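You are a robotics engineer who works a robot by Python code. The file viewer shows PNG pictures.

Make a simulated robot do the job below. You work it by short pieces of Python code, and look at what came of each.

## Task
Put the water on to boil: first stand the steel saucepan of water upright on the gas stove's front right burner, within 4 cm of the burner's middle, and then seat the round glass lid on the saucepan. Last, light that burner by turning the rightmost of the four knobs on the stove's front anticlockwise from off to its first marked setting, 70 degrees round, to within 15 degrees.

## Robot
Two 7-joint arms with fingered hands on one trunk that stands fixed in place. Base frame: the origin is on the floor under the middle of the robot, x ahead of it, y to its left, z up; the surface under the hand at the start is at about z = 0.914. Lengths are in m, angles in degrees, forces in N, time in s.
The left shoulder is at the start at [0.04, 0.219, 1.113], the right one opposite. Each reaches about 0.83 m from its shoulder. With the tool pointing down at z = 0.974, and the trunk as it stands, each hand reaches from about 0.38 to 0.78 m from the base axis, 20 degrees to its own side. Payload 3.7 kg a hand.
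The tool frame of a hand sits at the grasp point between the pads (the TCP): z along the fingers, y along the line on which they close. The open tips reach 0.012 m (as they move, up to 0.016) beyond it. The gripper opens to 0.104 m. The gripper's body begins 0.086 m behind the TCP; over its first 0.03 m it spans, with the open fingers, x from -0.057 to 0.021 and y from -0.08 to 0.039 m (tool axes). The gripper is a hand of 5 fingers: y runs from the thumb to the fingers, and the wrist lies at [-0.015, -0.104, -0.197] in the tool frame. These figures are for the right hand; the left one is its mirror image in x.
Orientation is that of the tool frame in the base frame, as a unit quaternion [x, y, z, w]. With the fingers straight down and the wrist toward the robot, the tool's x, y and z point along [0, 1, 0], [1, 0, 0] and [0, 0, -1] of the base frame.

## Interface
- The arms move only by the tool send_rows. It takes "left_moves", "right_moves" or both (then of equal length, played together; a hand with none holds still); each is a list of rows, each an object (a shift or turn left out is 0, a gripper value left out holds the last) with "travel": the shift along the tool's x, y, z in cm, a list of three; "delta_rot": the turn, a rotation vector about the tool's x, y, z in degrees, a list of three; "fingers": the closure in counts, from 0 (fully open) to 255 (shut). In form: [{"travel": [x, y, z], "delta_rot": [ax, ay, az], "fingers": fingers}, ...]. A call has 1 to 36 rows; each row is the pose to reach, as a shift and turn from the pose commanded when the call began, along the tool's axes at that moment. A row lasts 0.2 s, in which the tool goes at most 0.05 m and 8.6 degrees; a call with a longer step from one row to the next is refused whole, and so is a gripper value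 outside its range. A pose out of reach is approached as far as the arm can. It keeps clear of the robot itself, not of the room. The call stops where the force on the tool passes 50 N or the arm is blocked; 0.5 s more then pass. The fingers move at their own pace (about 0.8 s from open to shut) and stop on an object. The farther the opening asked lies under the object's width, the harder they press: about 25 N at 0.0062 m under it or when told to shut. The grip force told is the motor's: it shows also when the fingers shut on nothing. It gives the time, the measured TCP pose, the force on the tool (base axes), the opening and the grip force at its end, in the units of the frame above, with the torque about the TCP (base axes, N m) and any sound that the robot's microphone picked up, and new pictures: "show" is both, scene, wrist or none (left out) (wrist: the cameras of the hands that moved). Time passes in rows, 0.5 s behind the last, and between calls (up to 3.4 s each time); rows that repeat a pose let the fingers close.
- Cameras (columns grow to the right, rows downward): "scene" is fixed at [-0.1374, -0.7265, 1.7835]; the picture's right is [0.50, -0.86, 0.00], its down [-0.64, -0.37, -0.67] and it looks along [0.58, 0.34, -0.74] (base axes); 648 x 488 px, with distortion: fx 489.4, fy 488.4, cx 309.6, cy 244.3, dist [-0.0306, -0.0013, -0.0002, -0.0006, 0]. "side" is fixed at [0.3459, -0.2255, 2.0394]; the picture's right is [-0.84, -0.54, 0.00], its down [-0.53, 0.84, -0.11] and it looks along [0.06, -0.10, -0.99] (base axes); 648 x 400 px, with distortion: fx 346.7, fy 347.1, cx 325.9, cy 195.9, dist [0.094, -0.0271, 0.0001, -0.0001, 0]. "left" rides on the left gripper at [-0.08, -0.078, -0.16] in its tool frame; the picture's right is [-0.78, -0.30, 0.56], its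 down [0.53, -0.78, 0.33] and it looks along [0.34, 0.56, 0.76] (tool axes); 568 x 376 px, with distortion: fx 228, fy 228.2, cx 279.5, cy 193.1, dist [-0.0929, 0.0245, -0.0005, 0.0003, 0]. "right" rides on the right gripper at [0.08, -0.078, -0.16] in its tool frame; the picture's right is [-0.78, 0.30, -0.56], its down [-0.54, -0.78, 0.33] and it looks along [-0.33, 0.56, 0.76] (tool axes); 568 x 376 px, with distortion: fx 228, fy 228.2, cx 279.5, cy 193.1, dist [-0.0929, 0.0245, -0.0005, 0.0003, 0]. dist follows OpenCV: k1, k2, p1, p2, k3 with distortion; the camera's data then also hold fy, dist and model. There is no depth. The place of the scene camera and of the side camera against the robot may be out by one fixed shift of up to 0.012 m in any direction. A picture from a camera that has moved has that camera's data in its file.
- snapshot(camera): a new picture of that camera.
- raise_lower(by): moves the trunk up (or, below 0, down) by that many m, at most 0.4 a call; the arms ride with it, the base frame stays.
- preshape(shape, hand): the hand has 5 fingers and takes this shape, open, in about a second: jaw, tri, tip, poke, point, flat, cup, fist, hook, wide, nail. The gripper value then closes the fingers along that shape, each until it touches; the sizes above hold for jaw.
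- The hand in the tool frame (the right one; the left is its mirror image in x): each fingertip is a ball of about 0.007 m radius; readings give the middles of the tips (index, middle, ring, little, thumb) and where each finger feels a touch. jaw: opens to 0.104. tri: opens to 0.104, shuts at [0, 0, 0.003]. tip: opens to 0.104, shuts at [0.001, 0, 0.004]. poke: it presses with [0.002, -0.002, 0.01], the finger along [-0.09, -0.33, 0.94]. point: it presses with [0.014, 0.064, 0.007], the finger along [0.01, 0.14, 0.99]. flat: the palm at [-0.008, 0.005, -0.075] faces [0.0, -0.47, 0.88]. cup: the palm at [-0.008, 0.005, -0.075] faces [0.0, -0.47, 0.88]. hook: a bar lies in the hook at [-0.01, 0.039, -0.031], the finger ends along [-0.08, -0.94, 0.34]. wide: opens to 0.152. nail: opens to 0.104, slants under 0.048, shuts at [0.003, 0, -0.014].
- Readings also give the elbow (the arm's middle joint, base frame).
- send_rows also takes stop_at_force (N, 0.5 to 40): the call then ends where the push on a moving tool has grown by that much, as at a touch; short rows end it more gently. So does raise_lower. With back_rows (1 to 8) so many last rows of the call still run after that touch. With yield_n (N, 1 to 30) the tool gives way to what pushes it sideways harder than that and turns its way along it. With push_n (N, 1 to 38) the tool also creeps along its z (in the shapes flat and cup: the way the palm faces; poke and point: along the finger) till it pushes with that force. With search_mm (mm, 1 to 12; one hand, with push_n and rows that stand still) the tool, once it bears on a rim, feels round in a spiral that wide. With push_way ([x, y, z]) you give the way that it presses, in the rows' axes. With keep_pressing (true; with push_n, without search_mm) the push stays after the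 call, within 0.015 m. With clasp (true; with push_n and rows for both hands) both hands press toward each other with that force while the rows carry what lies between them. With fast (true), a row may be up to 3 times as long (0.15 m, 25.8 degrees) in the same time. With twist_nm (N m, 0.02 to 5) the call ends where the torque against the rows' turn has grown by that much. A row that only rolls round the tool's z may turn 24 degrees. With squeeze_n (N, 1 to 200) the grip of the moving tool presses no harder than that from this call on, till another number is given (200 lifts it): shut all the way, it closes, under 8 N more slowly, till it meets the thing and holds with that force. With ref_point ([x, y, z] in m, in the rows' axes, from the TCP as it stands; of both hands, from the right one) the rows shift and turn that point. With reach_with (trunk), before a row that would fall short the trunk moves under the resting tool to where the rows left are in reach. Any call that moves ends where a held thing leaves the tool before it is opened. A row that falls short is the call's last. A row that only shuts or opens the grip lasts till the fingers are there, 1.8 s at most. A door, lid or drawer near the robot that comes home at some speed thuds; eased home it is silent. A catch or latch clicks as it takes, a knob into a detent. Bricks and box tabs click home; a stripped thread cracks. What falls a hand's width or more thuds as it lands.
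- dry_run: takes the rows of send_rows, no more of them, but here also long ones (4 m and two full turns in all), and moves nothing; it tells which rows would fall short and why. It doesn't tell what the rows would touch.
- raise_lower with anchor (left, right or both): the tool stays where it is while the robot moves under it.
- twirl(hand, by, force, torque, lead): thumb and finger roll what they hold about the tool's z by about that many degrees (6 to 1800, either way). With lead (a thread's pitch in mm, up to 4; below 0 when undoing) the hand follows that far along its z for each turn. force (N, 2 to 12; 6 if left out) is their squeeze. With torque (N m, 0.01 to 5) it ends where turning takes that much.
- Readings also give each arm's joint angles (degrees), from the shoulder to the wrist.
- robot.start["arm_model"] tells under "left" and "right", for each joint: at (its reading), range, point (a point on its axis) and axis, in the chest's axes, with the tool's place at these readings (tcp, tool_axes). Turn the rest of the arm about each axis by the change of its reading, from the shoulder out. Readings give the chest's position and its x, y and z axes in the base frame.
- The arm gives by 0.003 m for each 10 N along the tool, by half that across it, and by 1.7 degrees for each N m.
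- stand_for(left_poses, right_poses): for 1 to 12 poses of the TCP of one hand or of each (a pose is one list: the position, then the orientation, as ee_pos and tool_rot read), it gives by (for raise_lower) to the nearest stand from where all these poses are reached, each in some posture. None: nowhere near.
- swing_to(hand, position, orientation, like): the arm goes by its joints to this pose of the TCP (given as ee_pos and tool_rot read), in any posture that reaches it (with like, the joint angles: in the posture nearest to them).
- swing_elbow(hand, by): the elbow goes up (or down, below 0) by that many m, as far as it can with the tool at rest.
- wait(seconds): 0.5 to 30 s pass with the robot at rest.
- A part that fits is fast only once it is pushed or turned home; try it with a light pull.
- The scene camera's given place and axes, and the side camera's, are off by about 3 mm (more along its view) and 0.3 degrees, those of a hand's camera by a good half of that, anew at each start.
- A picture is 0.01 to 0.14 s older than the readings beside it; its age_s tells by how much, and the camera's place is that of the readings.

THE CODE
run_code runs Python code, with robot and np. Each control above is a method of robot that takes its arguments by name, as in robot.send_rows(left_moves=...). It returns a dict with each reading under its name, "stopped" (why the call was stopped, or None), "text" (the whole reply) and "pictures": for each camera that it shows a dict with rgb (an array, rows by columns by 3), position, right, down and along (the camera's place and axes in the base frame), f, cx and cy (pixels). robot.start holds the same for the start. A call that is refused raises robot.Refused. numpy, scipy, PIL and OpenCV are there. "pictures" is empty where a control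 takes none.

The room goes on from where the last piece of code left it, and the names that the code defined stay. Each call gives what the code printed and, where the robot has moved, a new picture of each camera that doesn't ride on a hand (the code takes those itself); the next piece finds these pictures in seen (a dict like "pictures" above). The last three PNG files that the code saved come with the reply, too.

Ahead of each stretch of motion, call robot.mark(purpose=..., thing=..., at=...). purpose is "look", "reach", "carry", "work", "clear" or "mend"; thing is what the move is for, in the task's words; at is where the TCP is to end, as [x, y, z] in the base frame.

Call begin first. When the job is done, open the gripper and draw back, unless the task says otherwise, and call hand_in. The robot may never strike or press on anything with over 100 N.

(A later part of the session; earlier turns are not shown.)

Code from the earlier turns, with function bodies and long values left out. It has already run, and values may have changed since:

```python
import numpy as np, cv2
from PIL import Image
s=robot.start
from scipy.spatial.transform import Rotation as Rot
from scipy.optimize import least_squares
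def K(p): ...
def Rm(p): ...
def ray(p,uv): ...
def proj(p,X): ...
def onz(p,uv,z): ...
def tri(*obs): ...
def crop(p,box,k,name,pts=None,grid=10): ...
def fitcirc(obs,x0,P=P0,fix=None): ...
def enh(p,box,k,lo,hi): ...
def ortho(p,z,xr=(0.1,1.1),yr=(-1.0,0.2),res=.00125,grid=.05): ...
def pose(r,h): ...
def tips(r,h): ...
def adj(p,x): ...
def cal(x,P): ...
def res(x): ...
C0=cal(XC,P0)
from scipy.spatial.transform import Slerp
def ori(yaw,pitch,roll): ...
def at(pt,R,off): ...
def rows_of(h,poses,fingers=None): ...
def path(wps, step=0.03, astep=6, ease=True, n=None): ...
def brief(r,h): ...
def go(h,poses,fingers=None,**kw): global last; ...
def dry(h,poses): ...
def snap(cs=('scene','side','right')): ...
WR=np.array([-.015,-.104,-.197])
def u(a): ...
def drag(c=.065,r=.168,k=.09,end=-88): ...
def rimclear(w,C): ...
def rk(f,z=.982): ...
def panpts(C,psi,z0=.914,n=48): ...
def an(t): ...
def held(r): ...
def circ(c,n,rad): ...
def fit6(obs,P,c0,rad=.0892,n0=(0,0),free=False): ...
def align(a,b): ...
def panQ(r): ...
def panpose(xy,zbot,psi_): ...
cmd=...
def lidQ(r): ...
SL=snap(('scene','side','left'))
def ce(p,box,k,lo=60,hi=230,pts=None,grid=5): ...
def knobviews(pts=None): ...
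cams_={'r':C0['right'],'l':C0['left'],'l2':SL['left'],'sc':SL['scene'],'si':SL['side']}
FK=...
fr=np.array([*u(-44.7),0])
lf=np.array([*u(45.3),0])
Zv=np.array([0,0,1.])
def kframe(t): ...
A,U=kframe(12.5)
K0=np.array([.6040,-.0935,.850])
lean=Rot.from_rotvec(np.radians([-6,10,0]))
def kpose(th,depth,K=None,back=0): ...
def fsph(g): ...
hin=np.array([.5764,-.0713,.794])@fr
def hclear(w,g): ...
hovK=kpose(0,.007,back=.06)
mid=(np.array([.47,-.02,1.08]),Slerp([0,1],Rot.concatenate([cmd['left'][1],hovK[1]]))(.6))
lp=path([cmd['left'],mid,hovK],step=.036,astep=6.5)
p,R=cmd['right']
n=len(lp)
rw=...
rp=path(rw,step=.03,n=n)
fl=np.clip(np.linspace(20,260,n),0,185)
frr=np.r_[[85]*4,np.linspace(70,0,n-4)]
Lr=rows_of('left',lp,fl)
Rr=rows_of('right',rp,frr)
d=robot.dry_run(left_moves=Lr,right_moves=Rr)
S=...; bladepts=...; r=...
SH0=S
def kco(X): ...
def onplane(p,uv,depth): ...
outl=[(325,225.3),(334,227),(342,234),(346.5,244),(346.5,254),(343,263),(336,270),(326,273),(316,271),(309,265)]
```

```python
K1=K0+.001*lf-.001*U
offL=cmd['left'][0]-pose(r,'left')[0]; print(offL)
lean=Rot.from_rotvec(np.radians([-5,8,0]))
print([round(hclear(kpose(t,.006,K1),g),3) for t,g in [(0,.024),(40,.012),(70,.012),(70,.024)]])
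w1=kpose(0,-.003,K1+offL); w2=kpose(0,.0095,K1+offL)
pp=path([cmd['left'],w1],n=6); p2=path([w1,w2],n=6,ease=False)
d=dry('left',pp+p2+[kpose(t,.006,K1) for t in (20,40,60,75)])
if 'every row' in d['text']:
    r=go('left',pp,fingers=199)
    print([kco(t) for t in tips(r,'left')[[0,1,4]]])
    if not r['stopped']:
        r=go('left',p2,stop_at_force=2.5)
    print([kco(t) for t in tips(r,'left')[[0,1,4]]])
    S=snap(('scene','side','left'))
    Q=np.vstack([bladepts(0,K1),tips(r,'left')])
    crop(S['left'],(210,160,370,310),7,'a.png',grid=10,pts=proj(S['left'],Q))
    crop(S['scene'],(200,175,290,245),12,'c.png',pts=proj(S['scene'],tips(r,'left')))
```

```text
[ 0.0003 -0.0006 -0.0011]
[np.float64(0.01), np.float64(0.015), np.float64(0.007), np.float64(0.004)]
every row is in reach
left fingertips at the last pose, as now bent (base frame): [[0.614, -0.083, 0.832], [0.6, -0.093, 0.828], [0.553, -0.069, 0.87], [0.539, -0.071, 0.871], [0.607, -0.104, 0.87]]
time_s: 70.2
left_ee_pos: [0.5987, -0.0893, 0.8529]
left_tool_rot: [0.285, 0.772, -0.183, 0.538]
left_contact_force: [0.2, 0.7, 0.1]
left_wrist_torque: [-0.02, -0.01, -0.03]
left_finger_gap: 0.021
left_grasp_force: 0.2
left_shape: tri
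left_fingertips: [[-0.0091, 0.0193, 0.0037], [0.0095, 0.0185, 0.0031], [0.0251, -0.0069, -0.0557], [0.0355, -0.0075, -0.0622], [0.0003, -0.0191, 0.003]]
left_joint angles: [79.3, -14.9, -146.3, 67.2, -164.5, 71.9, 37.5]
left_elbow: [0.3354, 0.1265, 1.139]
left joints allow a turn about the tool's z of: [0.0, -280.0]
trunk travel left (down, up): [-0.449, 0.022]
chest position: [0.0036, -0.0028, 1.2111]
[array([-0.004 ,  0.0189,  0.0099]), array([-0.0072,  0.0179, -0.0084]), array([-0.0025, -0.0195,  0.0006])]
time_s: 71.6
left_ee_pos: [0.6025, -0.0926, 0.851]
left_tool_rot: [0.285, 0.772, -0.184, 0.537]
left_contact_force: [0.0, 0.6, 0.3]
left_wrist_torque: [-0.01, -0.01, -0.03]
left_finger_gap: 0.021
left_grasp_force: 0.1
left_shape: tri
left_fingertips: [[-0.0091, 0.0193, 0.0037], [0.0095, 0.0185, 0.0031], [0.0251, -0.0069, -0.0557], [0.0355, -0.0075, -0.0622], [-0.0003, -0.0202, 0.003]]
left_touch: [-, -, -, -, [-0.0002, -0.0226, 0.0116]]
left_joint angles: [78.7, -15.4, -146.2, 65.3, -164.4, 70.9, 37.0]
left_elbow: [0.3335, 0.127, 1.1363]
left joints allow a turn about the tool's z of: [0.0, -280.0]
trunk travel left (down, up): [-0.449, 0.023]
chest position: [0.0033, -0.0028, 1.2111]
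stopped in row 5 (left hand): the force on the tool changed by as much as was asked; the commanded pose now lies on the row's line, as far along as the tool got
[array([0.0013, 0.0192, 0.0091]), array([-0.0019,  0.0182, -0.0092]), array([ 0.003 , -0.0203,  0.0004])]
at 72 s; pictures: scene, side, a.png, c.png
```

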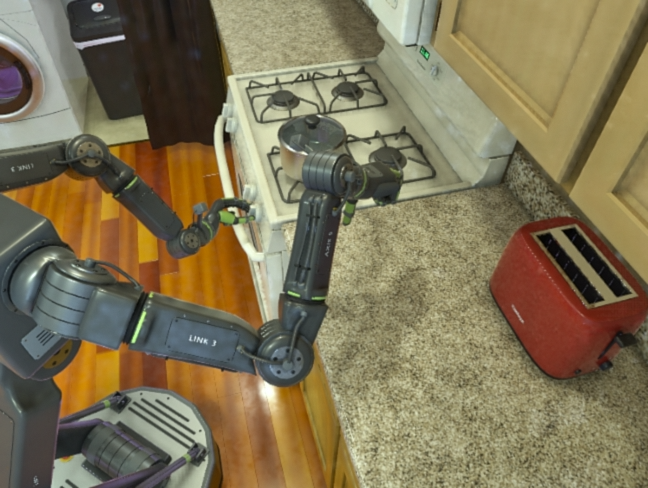

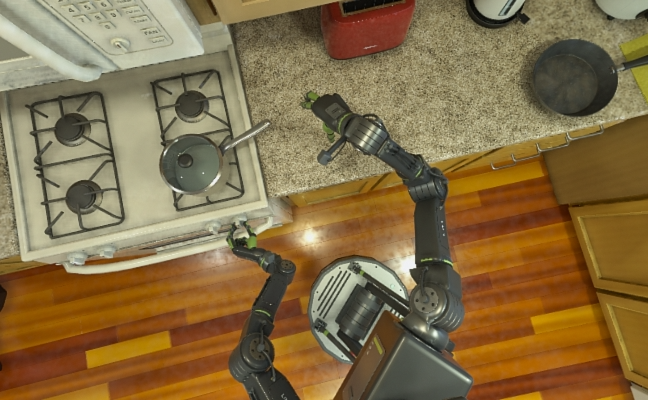

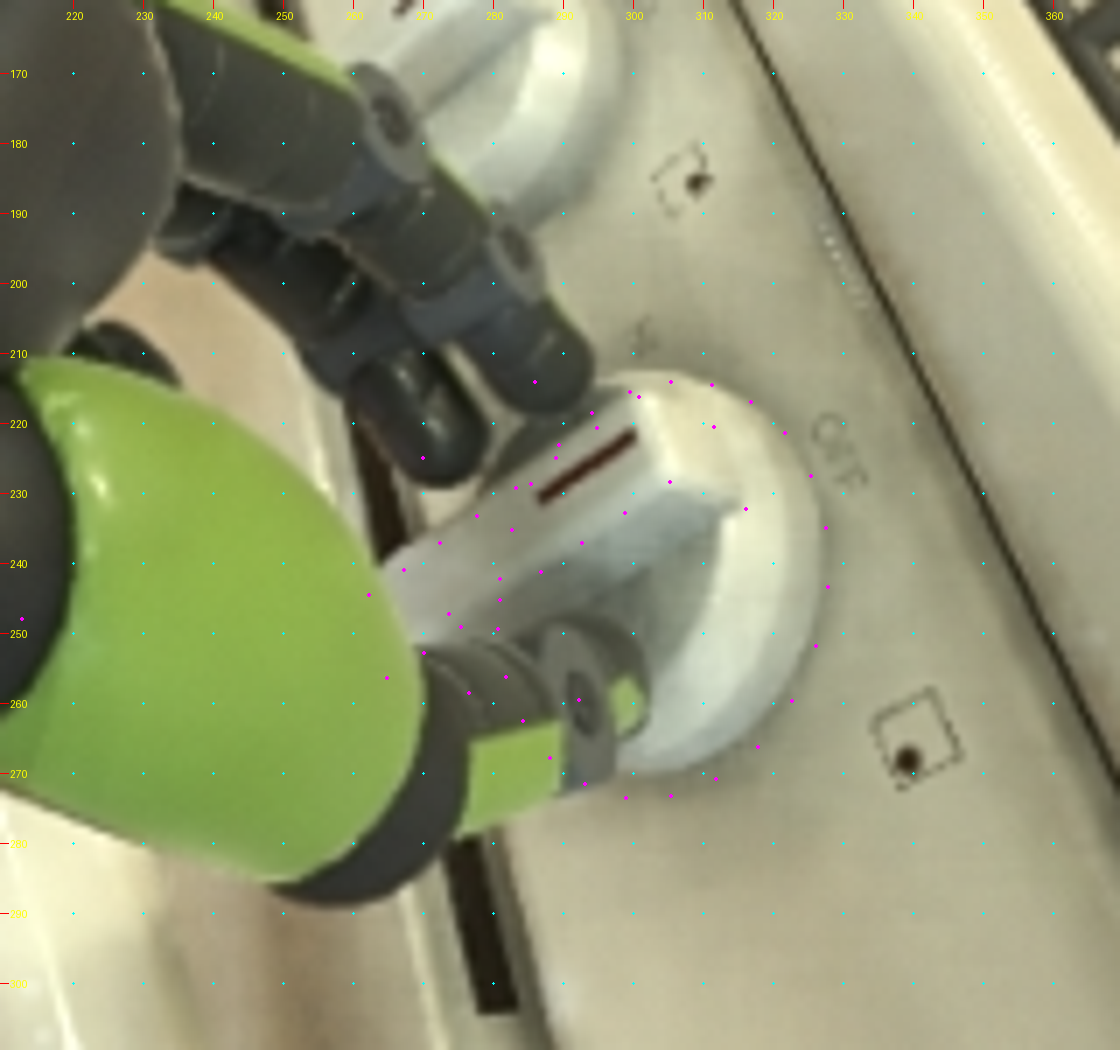

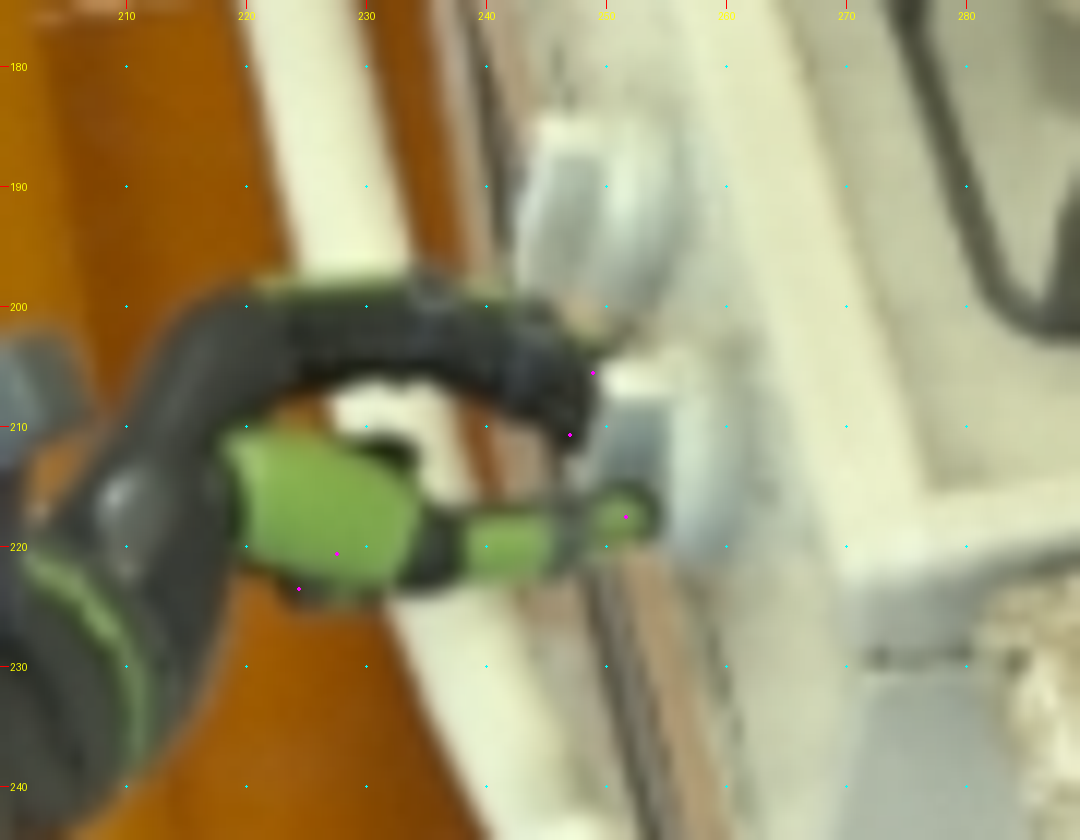

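```python
latK=K1@lf
def hpts(cin,cz,ra,rb):
    return np.array([fr*(cin+ra*np.cos(t))+lf*(latK+dl)+Zv*(cz+rb*np.sin(t)) for t in np.radians(np.arange(0,360,20)) for dl in (0,)])
Q=hpts(hin,.794,.017,.017)
W=Image.new('RGB',(1400,1100))
W.paste(crop(SH0['left'],(220,250,320,350),6,None,pts=proj(SH0['left'],Q)),(0,0))
W.paste(crop(C0['right'],(45,70,105,130),8,None,pts=proj(C0['right'],Q)),(620,0))
W.paste(crop(SL['scene'],(215,210,260,255),10,None,pts=proj(SL['scene'],Q)),(0,620))
W.paste(crop(C0['left'],(325,170,370,215),10,None,pts=proj(C0['left'],Q)),(460,620))
W.paste(crop(SL['side'],(225,215,270,260),10,None,pts=proj(SL['side'],Q)),(920,620))
W.save('a.png')
crop(S['left'],(200,260,320,376),8,'b.png',pts=proj(S['left'],Q))
```

```text
at 72 s; pictures: a.png, b.png
```

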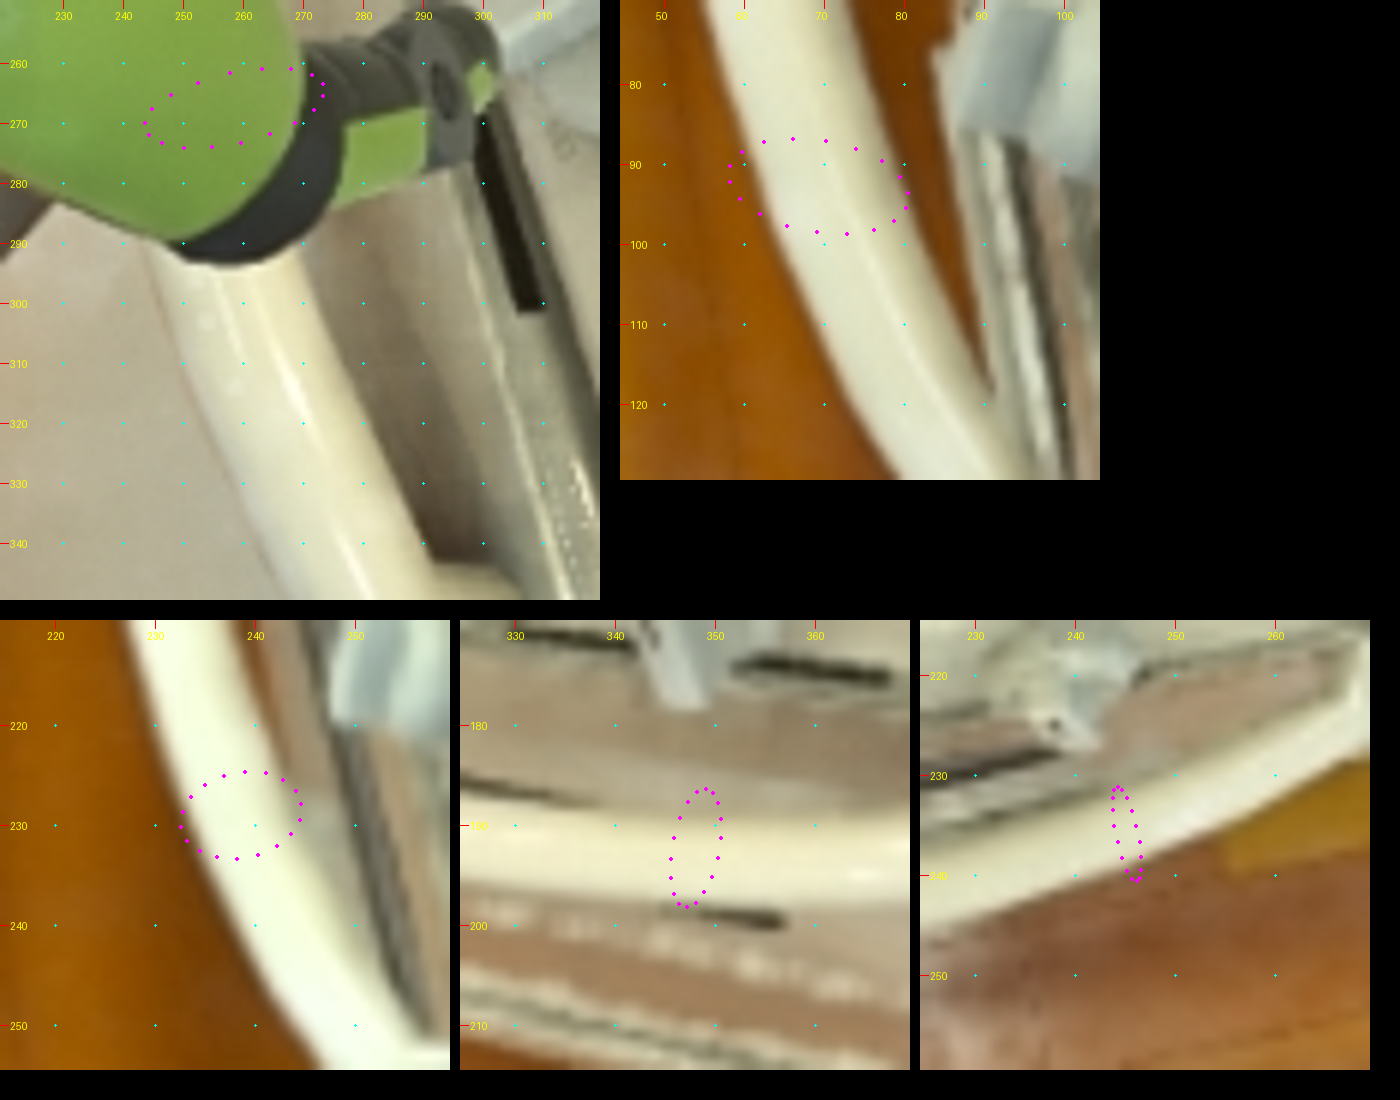

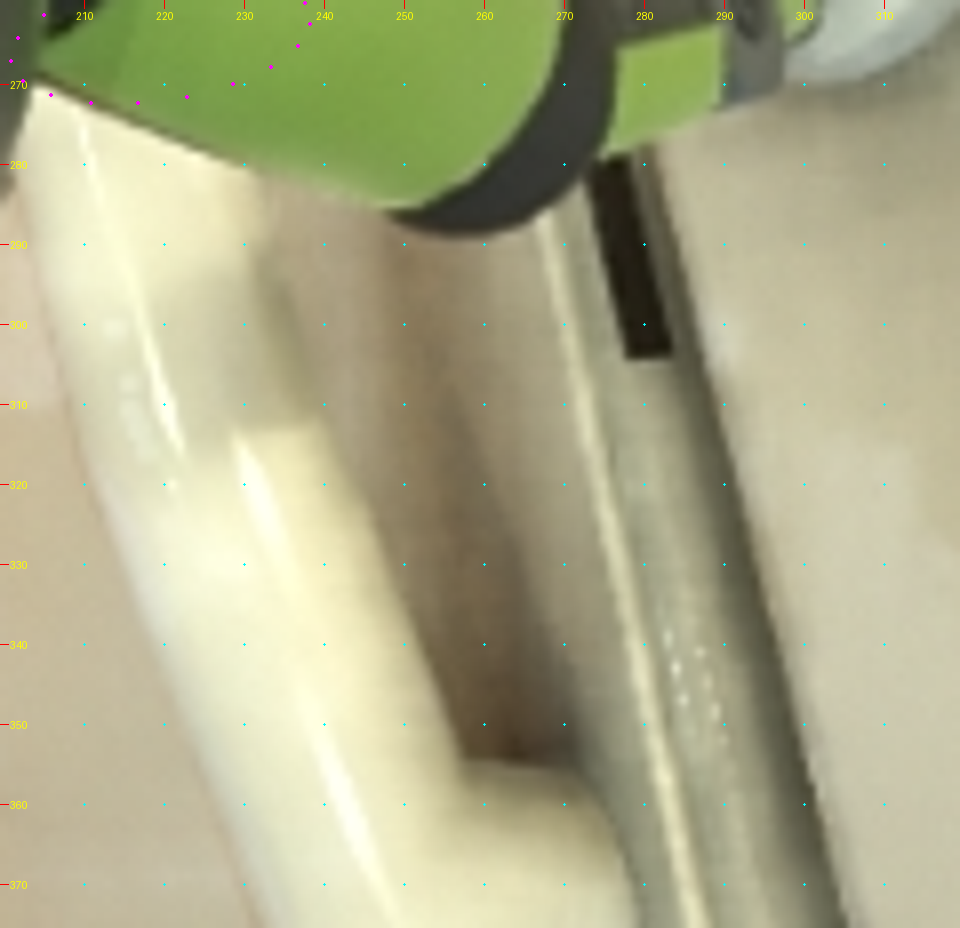

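```python
def hclear(w,g): return min(np.hypot((w[0]+w[1].apply(t))@fr-hin,(w[0]+w[1].apply(t))[2]-.783)-.0135-rr for t,rr in fsph(g))
lean=Rot.from_rotvec(np.radians([0,2,0]))
print([round(hclear(kpose(t,.004,K1),g),3) for t,g in [(0,.024),(40,.012),(70,.012),(70,.024)]])
K1=K0+.0012*lf-.0008*U
offL=np.array([.0003,-.0003,-.0007])
w1=kpose(0,.0045,K1+offL)
pp=path([cmd['left'],w1],n=3,ease=False)
d=dry('left',pp+[kpose(t,.004,K1) for t in (20,40,60,75)])
if 'every row' in d['text']:
    r=go('left',pp+[w1]*4,fingers=[199,199,199,230,255,255,255])
    print([kco(t) for t in tips(r,'left')[[0,1,4]]])
    p,R=pose(r,'left'); print('touch',[kco(p+R.apply(t)) if t else None for t in r.get('left_touch',[])])
    S=snap(('scene','side','left'))
    Q=np.vstack([bladepts(0,K1),tips(r,'left')])
    crop(S['left'],(210,160,370,310),7,'a.png',grid=10,pts=proj(S['left'],Q))
    crop(S['scene'],(200,175,290,245),12,'c.png',pts=proj(S['scene'],tips(r,'left')))
```

```text
[np.float64(0.017), np.float64(0.021), np.float64(0.015), np.float64(0.013)]
left hand would fall short: row 1, 2, 3, 4 (row 1: joint 3, 5 at its end (1 is at the shoulder); short by 0.002 m and 3.0 degrees; another posture of the arm reaches the last pose; with reach_with the robot looks for a place from which the rows are in reach)
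left fingertips at the last pose, as now bent (base frame): [[0.615, -0.083, 0.833], [0.602, -0.095, 0.829], [0.549, -0.07, 0.862], [0.537, -0.073, 0.861], [0.606, -0.101, 0.867]]
at 72 s; pictures: scene, side
```

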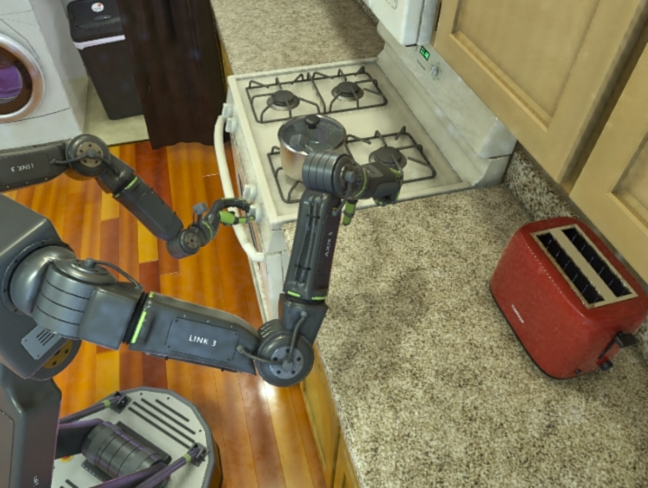

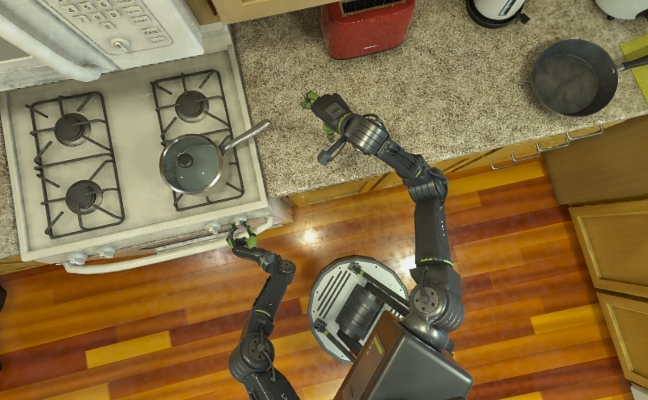

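```python
for lx,ly,th0 in [(0,8,0),(2,8,0),(-5,2,0),(-2,4,0),(0,5,0),(0,5,4),(0,2,5),(0,2,10),(-2,2,5),(-2,4,4),(1,7,3),(-3,0,3)]:
    lean=Rot.from_rotvec(np.radians([lx,ly,0]))
    w1=kpose(th0,.0045,K1+offL)
    pp=path([cmd['left'],w1],n=3,ease=False)
    t=robot.dry_run(left_moves=rows_of('left',pp+[kpose(t,.004,K1) for t in (12,20,40,60,75)]))['text'].split('\n')[0]
    dep=[((kpose(0,.0045,K1)[0]+kpose(0,.0045,K1)[1].apply(q))-K1)@A for q in [(-.009,.0135,.004),(.009,.0135,.004),(0,-.0155,.003)]]
    print(lx,ly,th0,np.round(np.array(dep)-dep[2]+.003,4),t[:130])
```

```text
0 8 0 [0.0052 0.0027 0.003 ] left hand would fall short: row 2, 3, 4 (row 2: joint 3, 5 at its end (1 is at the shoulder); short by 0.003 m and 4.0 degrees; an
2 8 0 [0.0063 0.0037 0.003 ] left hand would fall short: row 2, 3, 4 (row 2: joint 3, 5 at its end (1 is at the shoulder); short by 0.003 m and 5.0 degrees; an
-5 2 0 [0.0018 0.0012 0.003 ] left hand would fall short: row 2, 3, 4 (row 2: joint 3, 5 at its end (1 is at the shoulder); short by 0.003 m and 4.0 degrees; an
-2 4 0 [0.0036 0.0024 0.003 ] left hand would fall short: row 2, 3, 4 (row 2: joint 3, 5 at its end (1 is at the shoulder); short by 0.003 m and 4.0 degrees; an
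0 5 0 [0.0048 0.0032 0.003 ] left hand would fall short: row 2, 3, 4 (row 2: joint 3, 5 at its end (1 is at the shoulder); short by 0.003 m and 4.0 degrees; an
0 5 4 [0.0048 0.0032 0.003 ] left hand would fall short: row 2, 3, 4 (row 2: joint 3, 5 at its end (1 is at the shoulder); short by 0.003 m and 5.0 degrees; an
0 2 5 [0.0043 0.0037 0.003 ] left hand would fall short: row 1, 2, 3, 4 (row 1: joint 3, 5 at its end (1 is at the shoulder); short by 0.002 m and 4.0 degrees;
0 2 10 [0.0043 0.0037 0.003 ] left hand would fall short: row 2, 3, 4 (row 2: joint 3, 5 at its end (1 is at the shoulder); short by 0.004 m and 6.0 degrees; an
-2 2 5 [0.0033 0.0027 0.003 ] left hand would fall short: row 1, 2, 3, 4 (row 1: joint 3, 5 at its end (1 is at the shoulder); short by 0.002 m and 3.0 degrees;
-2 4 4 [0.0036 0.0024 0.003 ] left hand would fall short: row 2, 3 (row 2: joint 3, 5 at its end (1 is at the shoulder); short by 0.003 m and 4.0 degrees; anoth
1 7 3 [0.0056 0.0034 0.003 ] left hand would fall short: row 2, 3, 4 (row 2: joint 3, 5 at its end (1 is at the shoulder); short by 0.003 m and 4.0 degrees; an
-3 0 3 [0.0025 0.0025 0.003 ] left hand would fall short: row 1, 2, 3, 4 (row 1: joint 3, 5 at its end (1 is at the shoulder); short by 0.002 m and 3.0 degrees;
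at 72 s; pictures: scene, side
```

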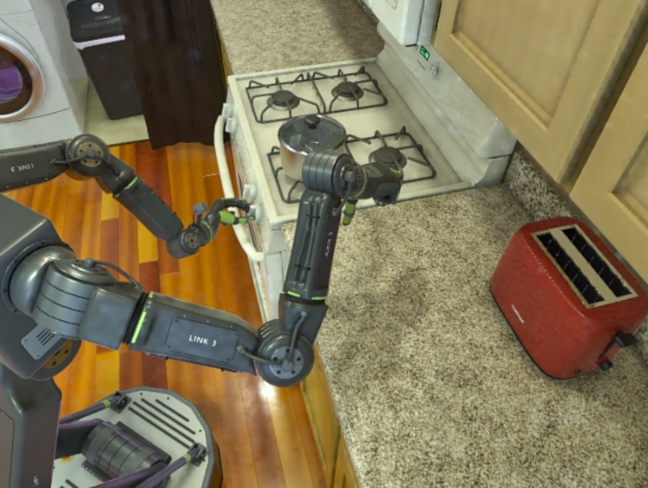

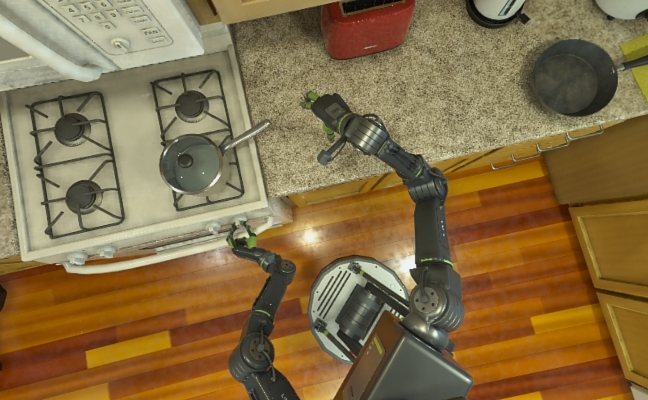

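```python
AM=s['arm_model']['left']
def fk(q,chest):
    Rr=np.eye(3); t=np.zeros(3); pts=[]
    for i in range(7):
        ax=np.array(AM['axis'][i]); pt=np.array(AM['point'][i]); pts.append(Rr@pt+t)
        Ri=Rot.from_rotvec(ax/np.linalg.norm(ax)*np.radians(q[i]-AM['at'][i])).as_matrix()
        t=Rr@(pt-Ri@pt)+t; Rr=Rr@Ri
    return Rr@np.array(AM['tcp'])+t+chest, Rot.from_matrix(Rr@np.array(AM['tool_axes']).T), np.array(pts)+chest
q0=np.array(r['left_joint angles']); ch=np.array(r['chest position'])
pf,Rf,_=fk(q0,ch); print(pf,pose(r,'left')[0],np.degrees((Rf*pose(r,'left')[1].inv()).magnitude()))
dp=pose(r,'left')[0]-pf; dR=pose(r,'left')[1]*Rf.inv()
rng=np.array(AM['range'])
def ik(w,chest,qi):
    def res(q):
        p,R,_=fk(q,chest); m=np.minimum(q-rng[:,0],rng[:,1]-q)
        return np.r_[(p+dp-w[0])*3000,np.degrees((dR*R*w[1].inv()).as_rotvec())*10,np.exp(-m/8)*.3]
    o=least_squares(res,qi); q=o.x
    return q,np.minimum(q-rng[:,0],rng[:,1]-q).min()
for dz in (0,.02,-.05,-.1,-.15,-.2):
    for lx,ly,th in [(-5,8,0),(0,4,0),(0,12,0),(0,4,20),(0,4,70)]:
        lean=Rot.from_rotvec(np.radians([lx,ly,0]))
        q,m=ik(kpose(th,.0045,K1),ch+[0,0,dz],q0); print(dz,lx,ly,th,q.round(0),round(m,1))
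```

```text
[ 0.6035 -0.0921  0.855 ] [ 0.6025 -0.0926  0.851 ] 0.3596598568511177
0 -5 8 0 [  78.  -16. -147.   64. -165.   70.   37.] -0.8
0 0 4 0 [  79.  -16. -152.   65. -170.   68.   47.] -6.2
0 0 12 0 [  82.  -13. -147.   68. -165.   64.   36.] -1.4
0 0 4 20 [  83.  -12. -145.   70. -164.   59.   54.] -0.1
0 0 4 70 [  77.    6. -115.   72. -142.   35.   43.] 22.4
0.02 -5 8 0 [  74.  -16. -148.   59. -166.   69.   38.] -2.0
0.02 0 4 0 [  75.  -16. -153.   60. -171.   67.   47.] -7.3
0.02 0 12 0 [  78.  -14. -148.   64. -167.   63.   36.] -2.6
0.02 0 4 20 [  79.  -12. -146.   66. -165.   57.   55.] -1.3
0.02 0 4 70 [  75.    5. -116.   69. -143.   33.   43.] 20.5
-0.05 -5 8 0 [  87.  -14. -143.   74. -162.   73.   36.] 2.2
-0.05 0 4 0 [  88.  -14. -149.   75. -167.   70.   46.] -3.3
-0.05 0 12 0 [  90.  -11. -143.   77. -162.   66.   34.] 1.7
-0.05 0 4 20 [  90.   -9. -141.   78. -161.   61.   51.] 3.2
-0.05 0 4 70 [  82.    9. -111.   78. -137.   40.   39.] 27.4
-0.1 -5 8 0 [  94.  -12. -140.   82. -159.   74.   33.] 5.4
-0.1 0 4 0 [  96.  -12. -146.   83. -164.   71.   44.] -0.2
-0.1 0 12 0 [  97.   -9. -140.   84. -159.   67.   31.] 5.1
-0.1 0 4 20 [  97.   -6. -137.   85. -157.   62.   47.] 6.8
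-0.1 0 4 70 [  86.   11. -107.   83. -131.   45.   35.] 32.6
-0.15 -5 8 0 [ 101.   -9. -136.   87. -155.   74.   30.] 8.8
-0.15 0 4 0 [ 103.  -10. -142.   89. -161.   70.   41.] 3.1
-0.15 0 12 0 [ 104.   -6. -135.   90. -155.   67.   27.] 8.8
-0.15 0 4 20 [ 103.   -3. -132.   90. -153.   62.   42.] 11.0
-0.15 0 4 70 [  89.   13. -102.   86. -126.   50.   30.] 36.0
-0.2 -5 8 0 [ 108.   -7. -132.   91. -152.   74.   26.] 12.5
-0.2 0 4 0 [ 110.   -7. -138.   93. -157.   69.   37.] 6.6
-0.2 0 12 0 [ 109.   -3. -131.   93. -151.   67.   21.] 12.8
-0.2 0 4 20 [ 108.   -0. -127.   93. -148.   63.   36.] 15.6
-0.2 0 4 70 [  92.   14.  -96.   88. -121.   55.   26.] 37.0
at 72 s; pictures: none, as the robot has not moved
```

```python
robot.mark(purpose='reach',thing='rightmost stove knob',at=pose(r,'left')[0].round(3).tolist())
r=robot.raise_lower(by=-.15,anchor='left'); last=r; print(r['text'])
cmd={h:pose(r,h) for h in ['left','right']}
print([kco(t) for t in tips(r,'left')[[0,1,4]]])
for lx,ly in [(0,3),(0,4),(0,6),(0,8)]:
    lean=Rot.from_rotvec(np.radians([lx,ly,0]))
    w1=kpose(0,.0045,K1+offL)
    pp=path([cmd['left'],w1],n=3,ease=False)
    print(lx,ly,robot.dry_run(left_moves=rows_of('left',pp+[kpose(t,.004,K1) for t in (6,12,20,40,60,75)]))['text'].split('\n')[0])
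S=snap(('scene','side','left'))
crop(S['left'],(210,160,370,310),7,'a.png',grid=10,pts=proj(S['left'],np.vstack([bladepts(0,K1),tips(r,'left')])))
```

```text
time_s: 74.5
left_ee_pos: [0.6037, -0.0916, 0.8518]
left_tool_rot: [0.286, 0.769, -0.188, 0.54]
left_contact_force: [-0.8, 1.1, 1.0]
left_wrist_torque: [-0.01, 0.0, -0.01]
left_finger_gap: 0.0216
left_grasp_force: 0.0
left_shape: tri
left_fingertips: [[-0.0091, 0.0193, 0.0037], [0.0095, 0.0185, 0.0031], [0.0251, -0.0069, -0.0557], [0.0355, -0.0075, -0.0622], [-0.0003, -0.0202, 0.003]]
left_joint angles: [102.9, -9.7, -137.2, 88.4, -154.2, 73.6, 32.0]
left_elbow: [0.3451, 0.1522, 1.1147]
right_ee_pos: [0.5186, -0.4718, 0.9822]
right_tool_rot: [0.819, 0.564, 0.093, 0.052]
right_contact_force: [0.0, 0.6, -0.1]
right_wrist_torque: [0.03, 0.0, 0.01]
right_finger_gap: 0.1014
right_grasp_force: 0.0
right_shape: tri
right_fingertips: [[0.0086, 0.0589, 0.0033], [-0.0088, 0.0594, 0.0041], [-0.0249, -0.0071, -0.0563], [-0.0363, -0.0089, -0.062], [-0.0005, -0.0594, 0.0023]]
right_joint angles: [42.2, 55.7, 0.2, 101.9, 44.0, -93.7, 26.8]
right_elbow: [0.1765, -0.4815, 0.9424]
trunk travel left (down, up): [-0.299, 0.173]
chest position: [0.0014, -0.0028, 1.0604]
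chest axes: [[1.0, 0.0, -0.0017], [0.0, 1.0, 0.0024], [0.0017, -0.0024, 1.0]]
[array([0.0014, 0.0208, 0.01  ]), array([-0.0017,  0.0197, -0.0084]), array([ 0.0028, -0.0187,  0.0013])]
0 3 every row is in reach
0 4 every row is in reach
0 6 every row is in reach
0 8 every row is in reach
at 75 s; pictures: scene, side, a.png
```

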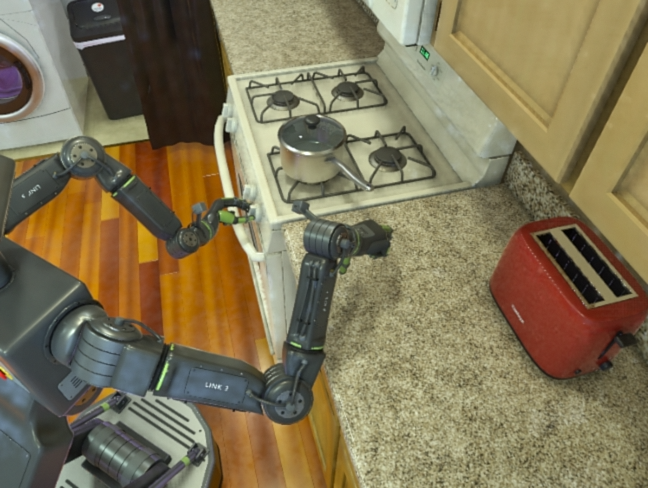

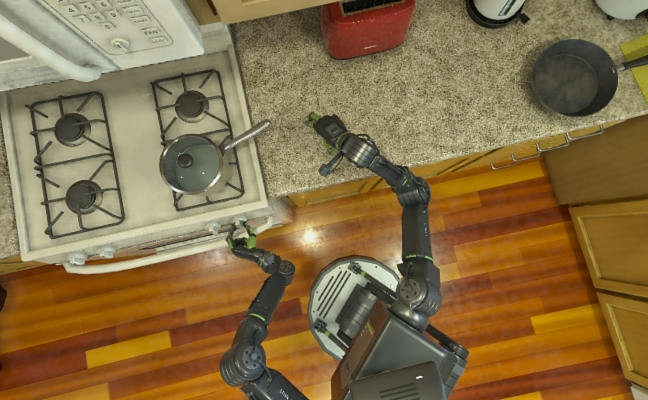

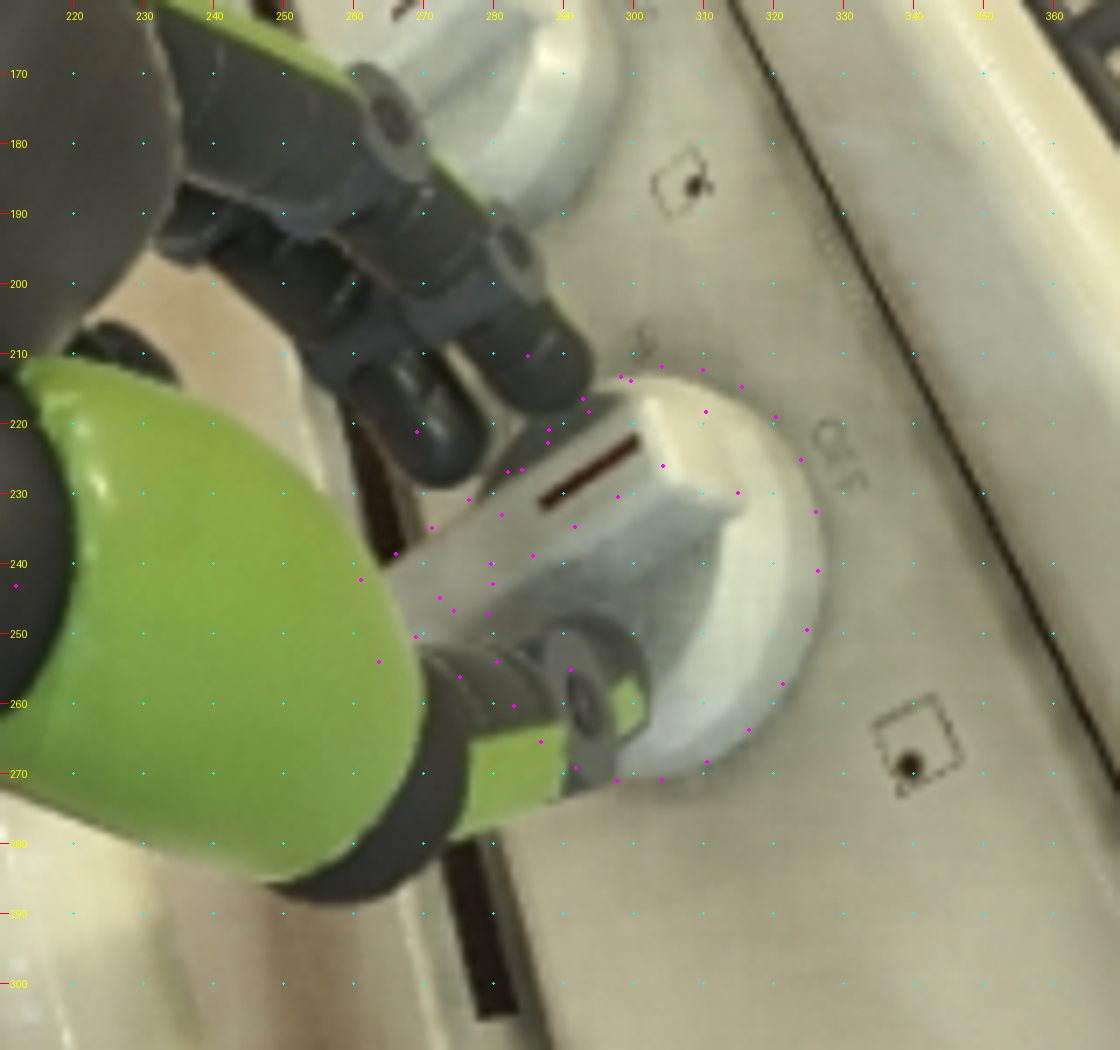

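```python
lean=Rot.from_rotvec(np.radians([0,3.5,0]))
K1=K0+.0012*lf-.0008*U
w1=kpose(0,.0042,K1)
pp=path([cmd['left'],w1],n=3,ease=False)
r=go('left',pp+[w1]*4,fingers=[199,199,199,230,255,255,255])
print([kco(t) for t in tips(r,'left')[[0,1,4]]])
p,R=pose(r,'left'); print('touch',[kco(p+R.apply(t)) if t else None for t in r.get('left_touch',[])])
S=snap(('scene','side','left'))
Q=np.vstack([bladepts(0,K1),tips(r,'left')])
crop(S['left'],(210,160,370,310),7,'a.png',grid=10,pts=proj(S['left'],Q))
crop(S['scene'],(200,175,290,245),12,'c.png',pts=proj(S['scene'],tips(r,'left')))
```

```text
time_s: 77.1
left_ee_pos: [0.6033, -0.0923, 0.8466]
left_tool_rot: [0.306, 0.739, -0.228, 0.555]
left_contact_force: [-0.9, -2.7, 1.0]
left_mean force: [-1.08, -1.86, 0.03]
left_wrist_torque: [-0.03, 0.03, 0.03]
left_finger_gap: 0.01
left_grasp_force: 25.4
left_shape: tri
left_fingertips: [[-0.0087, 0.0122, 0.003], [0.0069, 0.012, 0.0028], [0.0241, -0.0068, -0.0635], [0.0364, -0.0074, -0.0683], [-0.0003, -0.0122, 0.0027]]
left_touch: [[-0.009, 0.0075, 0.0034], [0.0076, 0.007, 0.0027], -, -, [-0.0001, -0.0067, 0.0031]]
left_joint angles: [101.0, -6.8, -138.1, 89.6, -164.0, 72.0, 36.8]
left_elbow: [0.352, 0.1677, 1.1031]
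left joints allow a turn about the tool's z of: [0.0, -290.0]
trunk travel left (down, up): [-0.299, 0.173]
chest position: [0.0009, -0.0023, 1.0576]
[array([0.003 , 0.0125, 0.0049]), array([ 0.0018,  0.0124, -0.0106]), array([ 0.0021, -0.0118, -0.0035])]
touch [array([0.0034, 0.0078, 0.0052]), array([ 0.0016,  0.0074, -0.0113]), None, None, array([ 0.0025, -0.0063, -0.0037])]
at 77 s; pictures: scene, side, a.png, c.png
```

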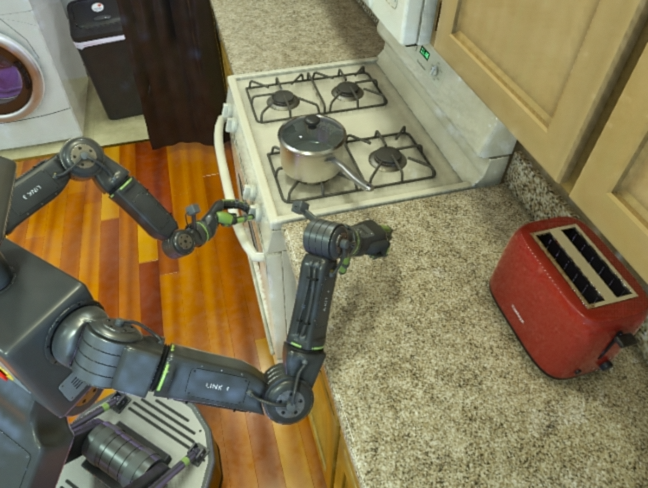

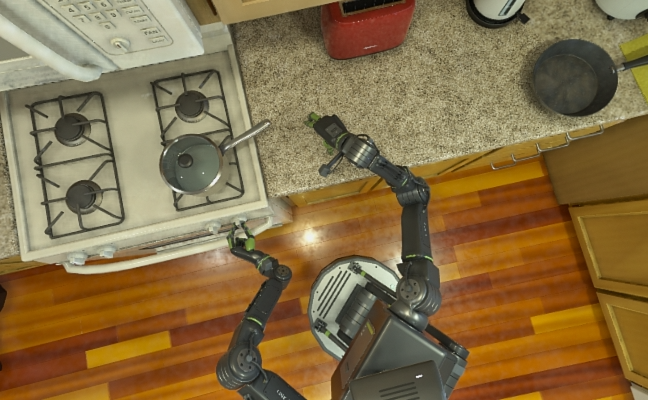

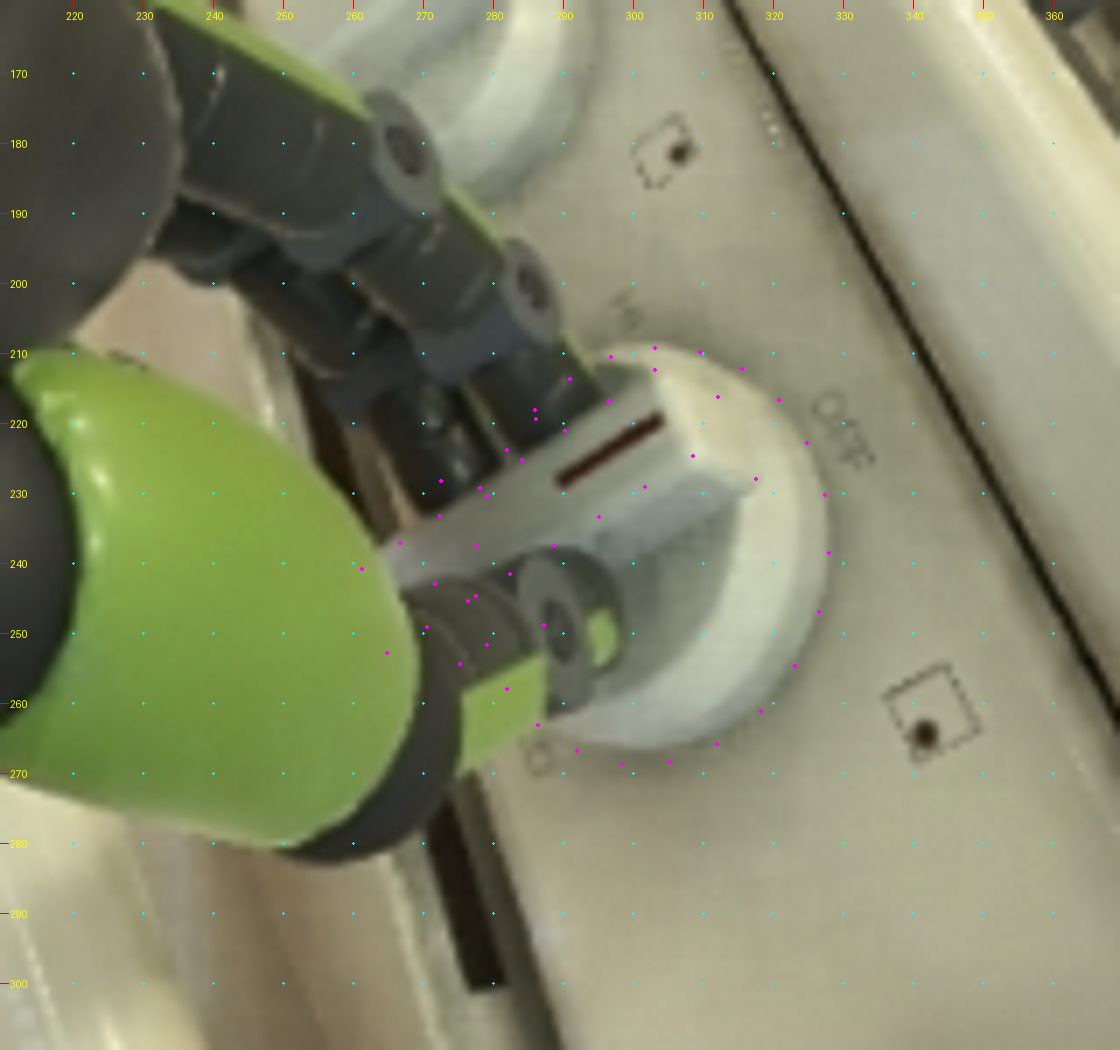

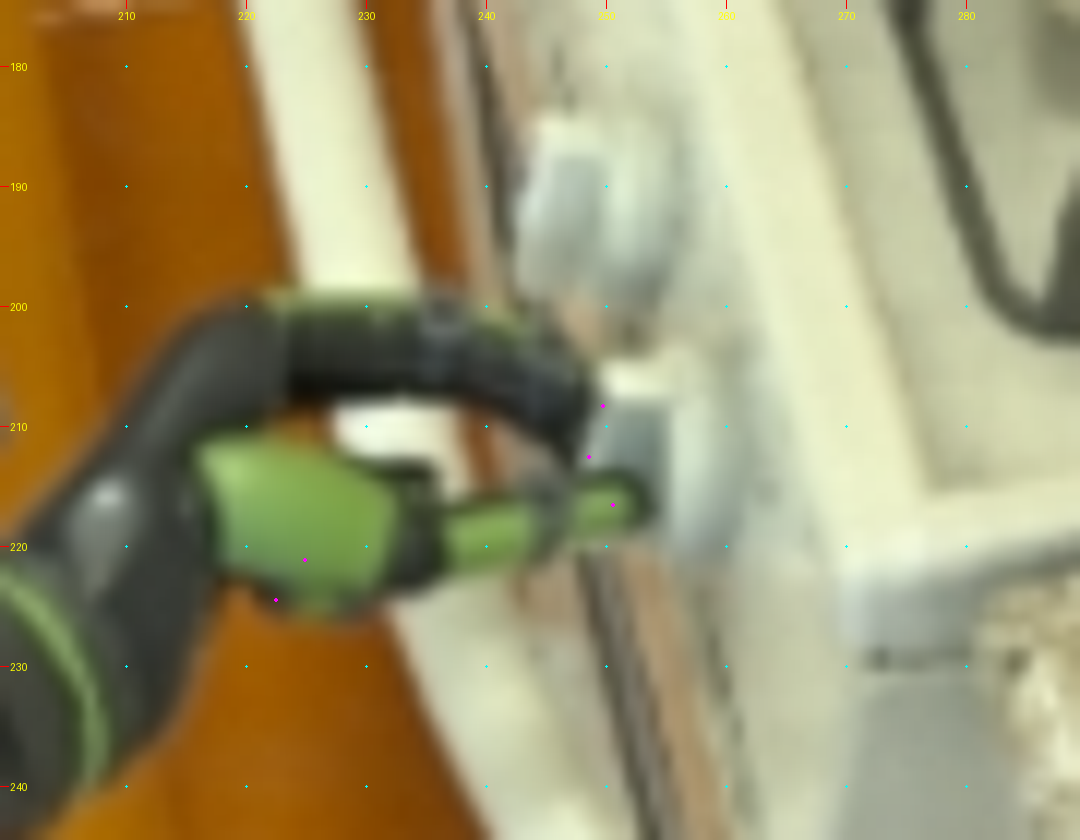

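```python
Sg=S
pm,Rm_=pose(r,'left'); pc,Rc=cmd['left']; off=pc-pm; print(off)
Kc=K0+.0008*lf-.001*U+off
def turn(th):
    Rt=Rot.from_rotvec(-A*np.radians(th)); return (Kc+Rt.apply(pc-Kc)+A*.001*min(th/10,1),Rt*Rc)
pp=[turn(t) for t in (2.5,8,15,22.5,30,37.5,45,52.5,59.5,65,68.5,70)]
robot.mark(purpose='work',thing='rightmost stove knob',at=pp[-1][0].round(3).tolist())
r=go('left',pp,twist_nm=.5)
p,R=pose(r,'left'); print('hand turned',np.degrees((R*Rm_.inv()).as_rotvec()@-A))
print([kco(t) for t in tips(r,'left')[[0,1,4]]])
print('touch',[kco(p+R.apply(t)) if t else None for t in r.get('left_touch',[])])
S=snap(('scene','side','left','right'))
Q=np.vstack([bladepts(70,K1),tips(r,'left')])
crop(S['left'],(210,160,370,310),7,'a.png',grid=10,pts=proj(S['left'],Q))
Image.fromarray(S['left']['rgb']).resize((1136,752),Image.BICUBIC).save('b.png')
crop(S['scene'],(200,100,380,245),7,'c.png')
```

```text
[ 0.0016 -0.0004  0.0028]
time_s: 80.0
left_ee_pos: [0.6033, -0.0953, 0.8496]
left_tool_rot: [-0.156, 0.774, -0.526, 0.316]
left_contact_force: [-4.8, 0.6, -0.2]
left_wrist_torque: [0.04, 0.01, 0.06]
left_finger_gap: 0.0102
left_grasp_force: 25.3
left_shape: tri
left_fingertips: [[-0.0077, 0.0123, 0.0027], [0.0115, 0.0115, 0.0032], [0.0255, -0.0038, -0.067], [0.036, -0.0064, -0.0697], [-0.001, -0.0116, 0.0026]]
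left_touch: [[-0.0086, 0.0075, 0.0042], [0.0108, 0.0073, 0.0028], -, -, [-0.0004, -0.0067, 0.0016]]
left_joint angles: [93.2, 11.5, -107.0, 86.5, -124.0, 47.9, 34.3]
left_elbow: [0.3537, 0.2649, 1.0697]
left joints allow a turn about the tool's z of: [70.0, -230.0]
trunk travel left (down, up): [-0.299, 0.173]
chest position: [0.0012, -0.0019, 1.0566]
hand turned 69.88731618786628
[array([ 0.0038,  0.0096, -0.0092]), array([ 0.0032, -0.0087, -0.0151]), array([ 0.0036, -0.005 ,  0.0109])]
touch [array([ 0.0054,  0.0087, -0.0044]), array([ 0.0029, -0.0095, -0.0109]), None, None, array([ 0.0025, -0.0038,  0.0061])]
at 80 s; pictures: scene, side, a.png, b.png, c.png
```

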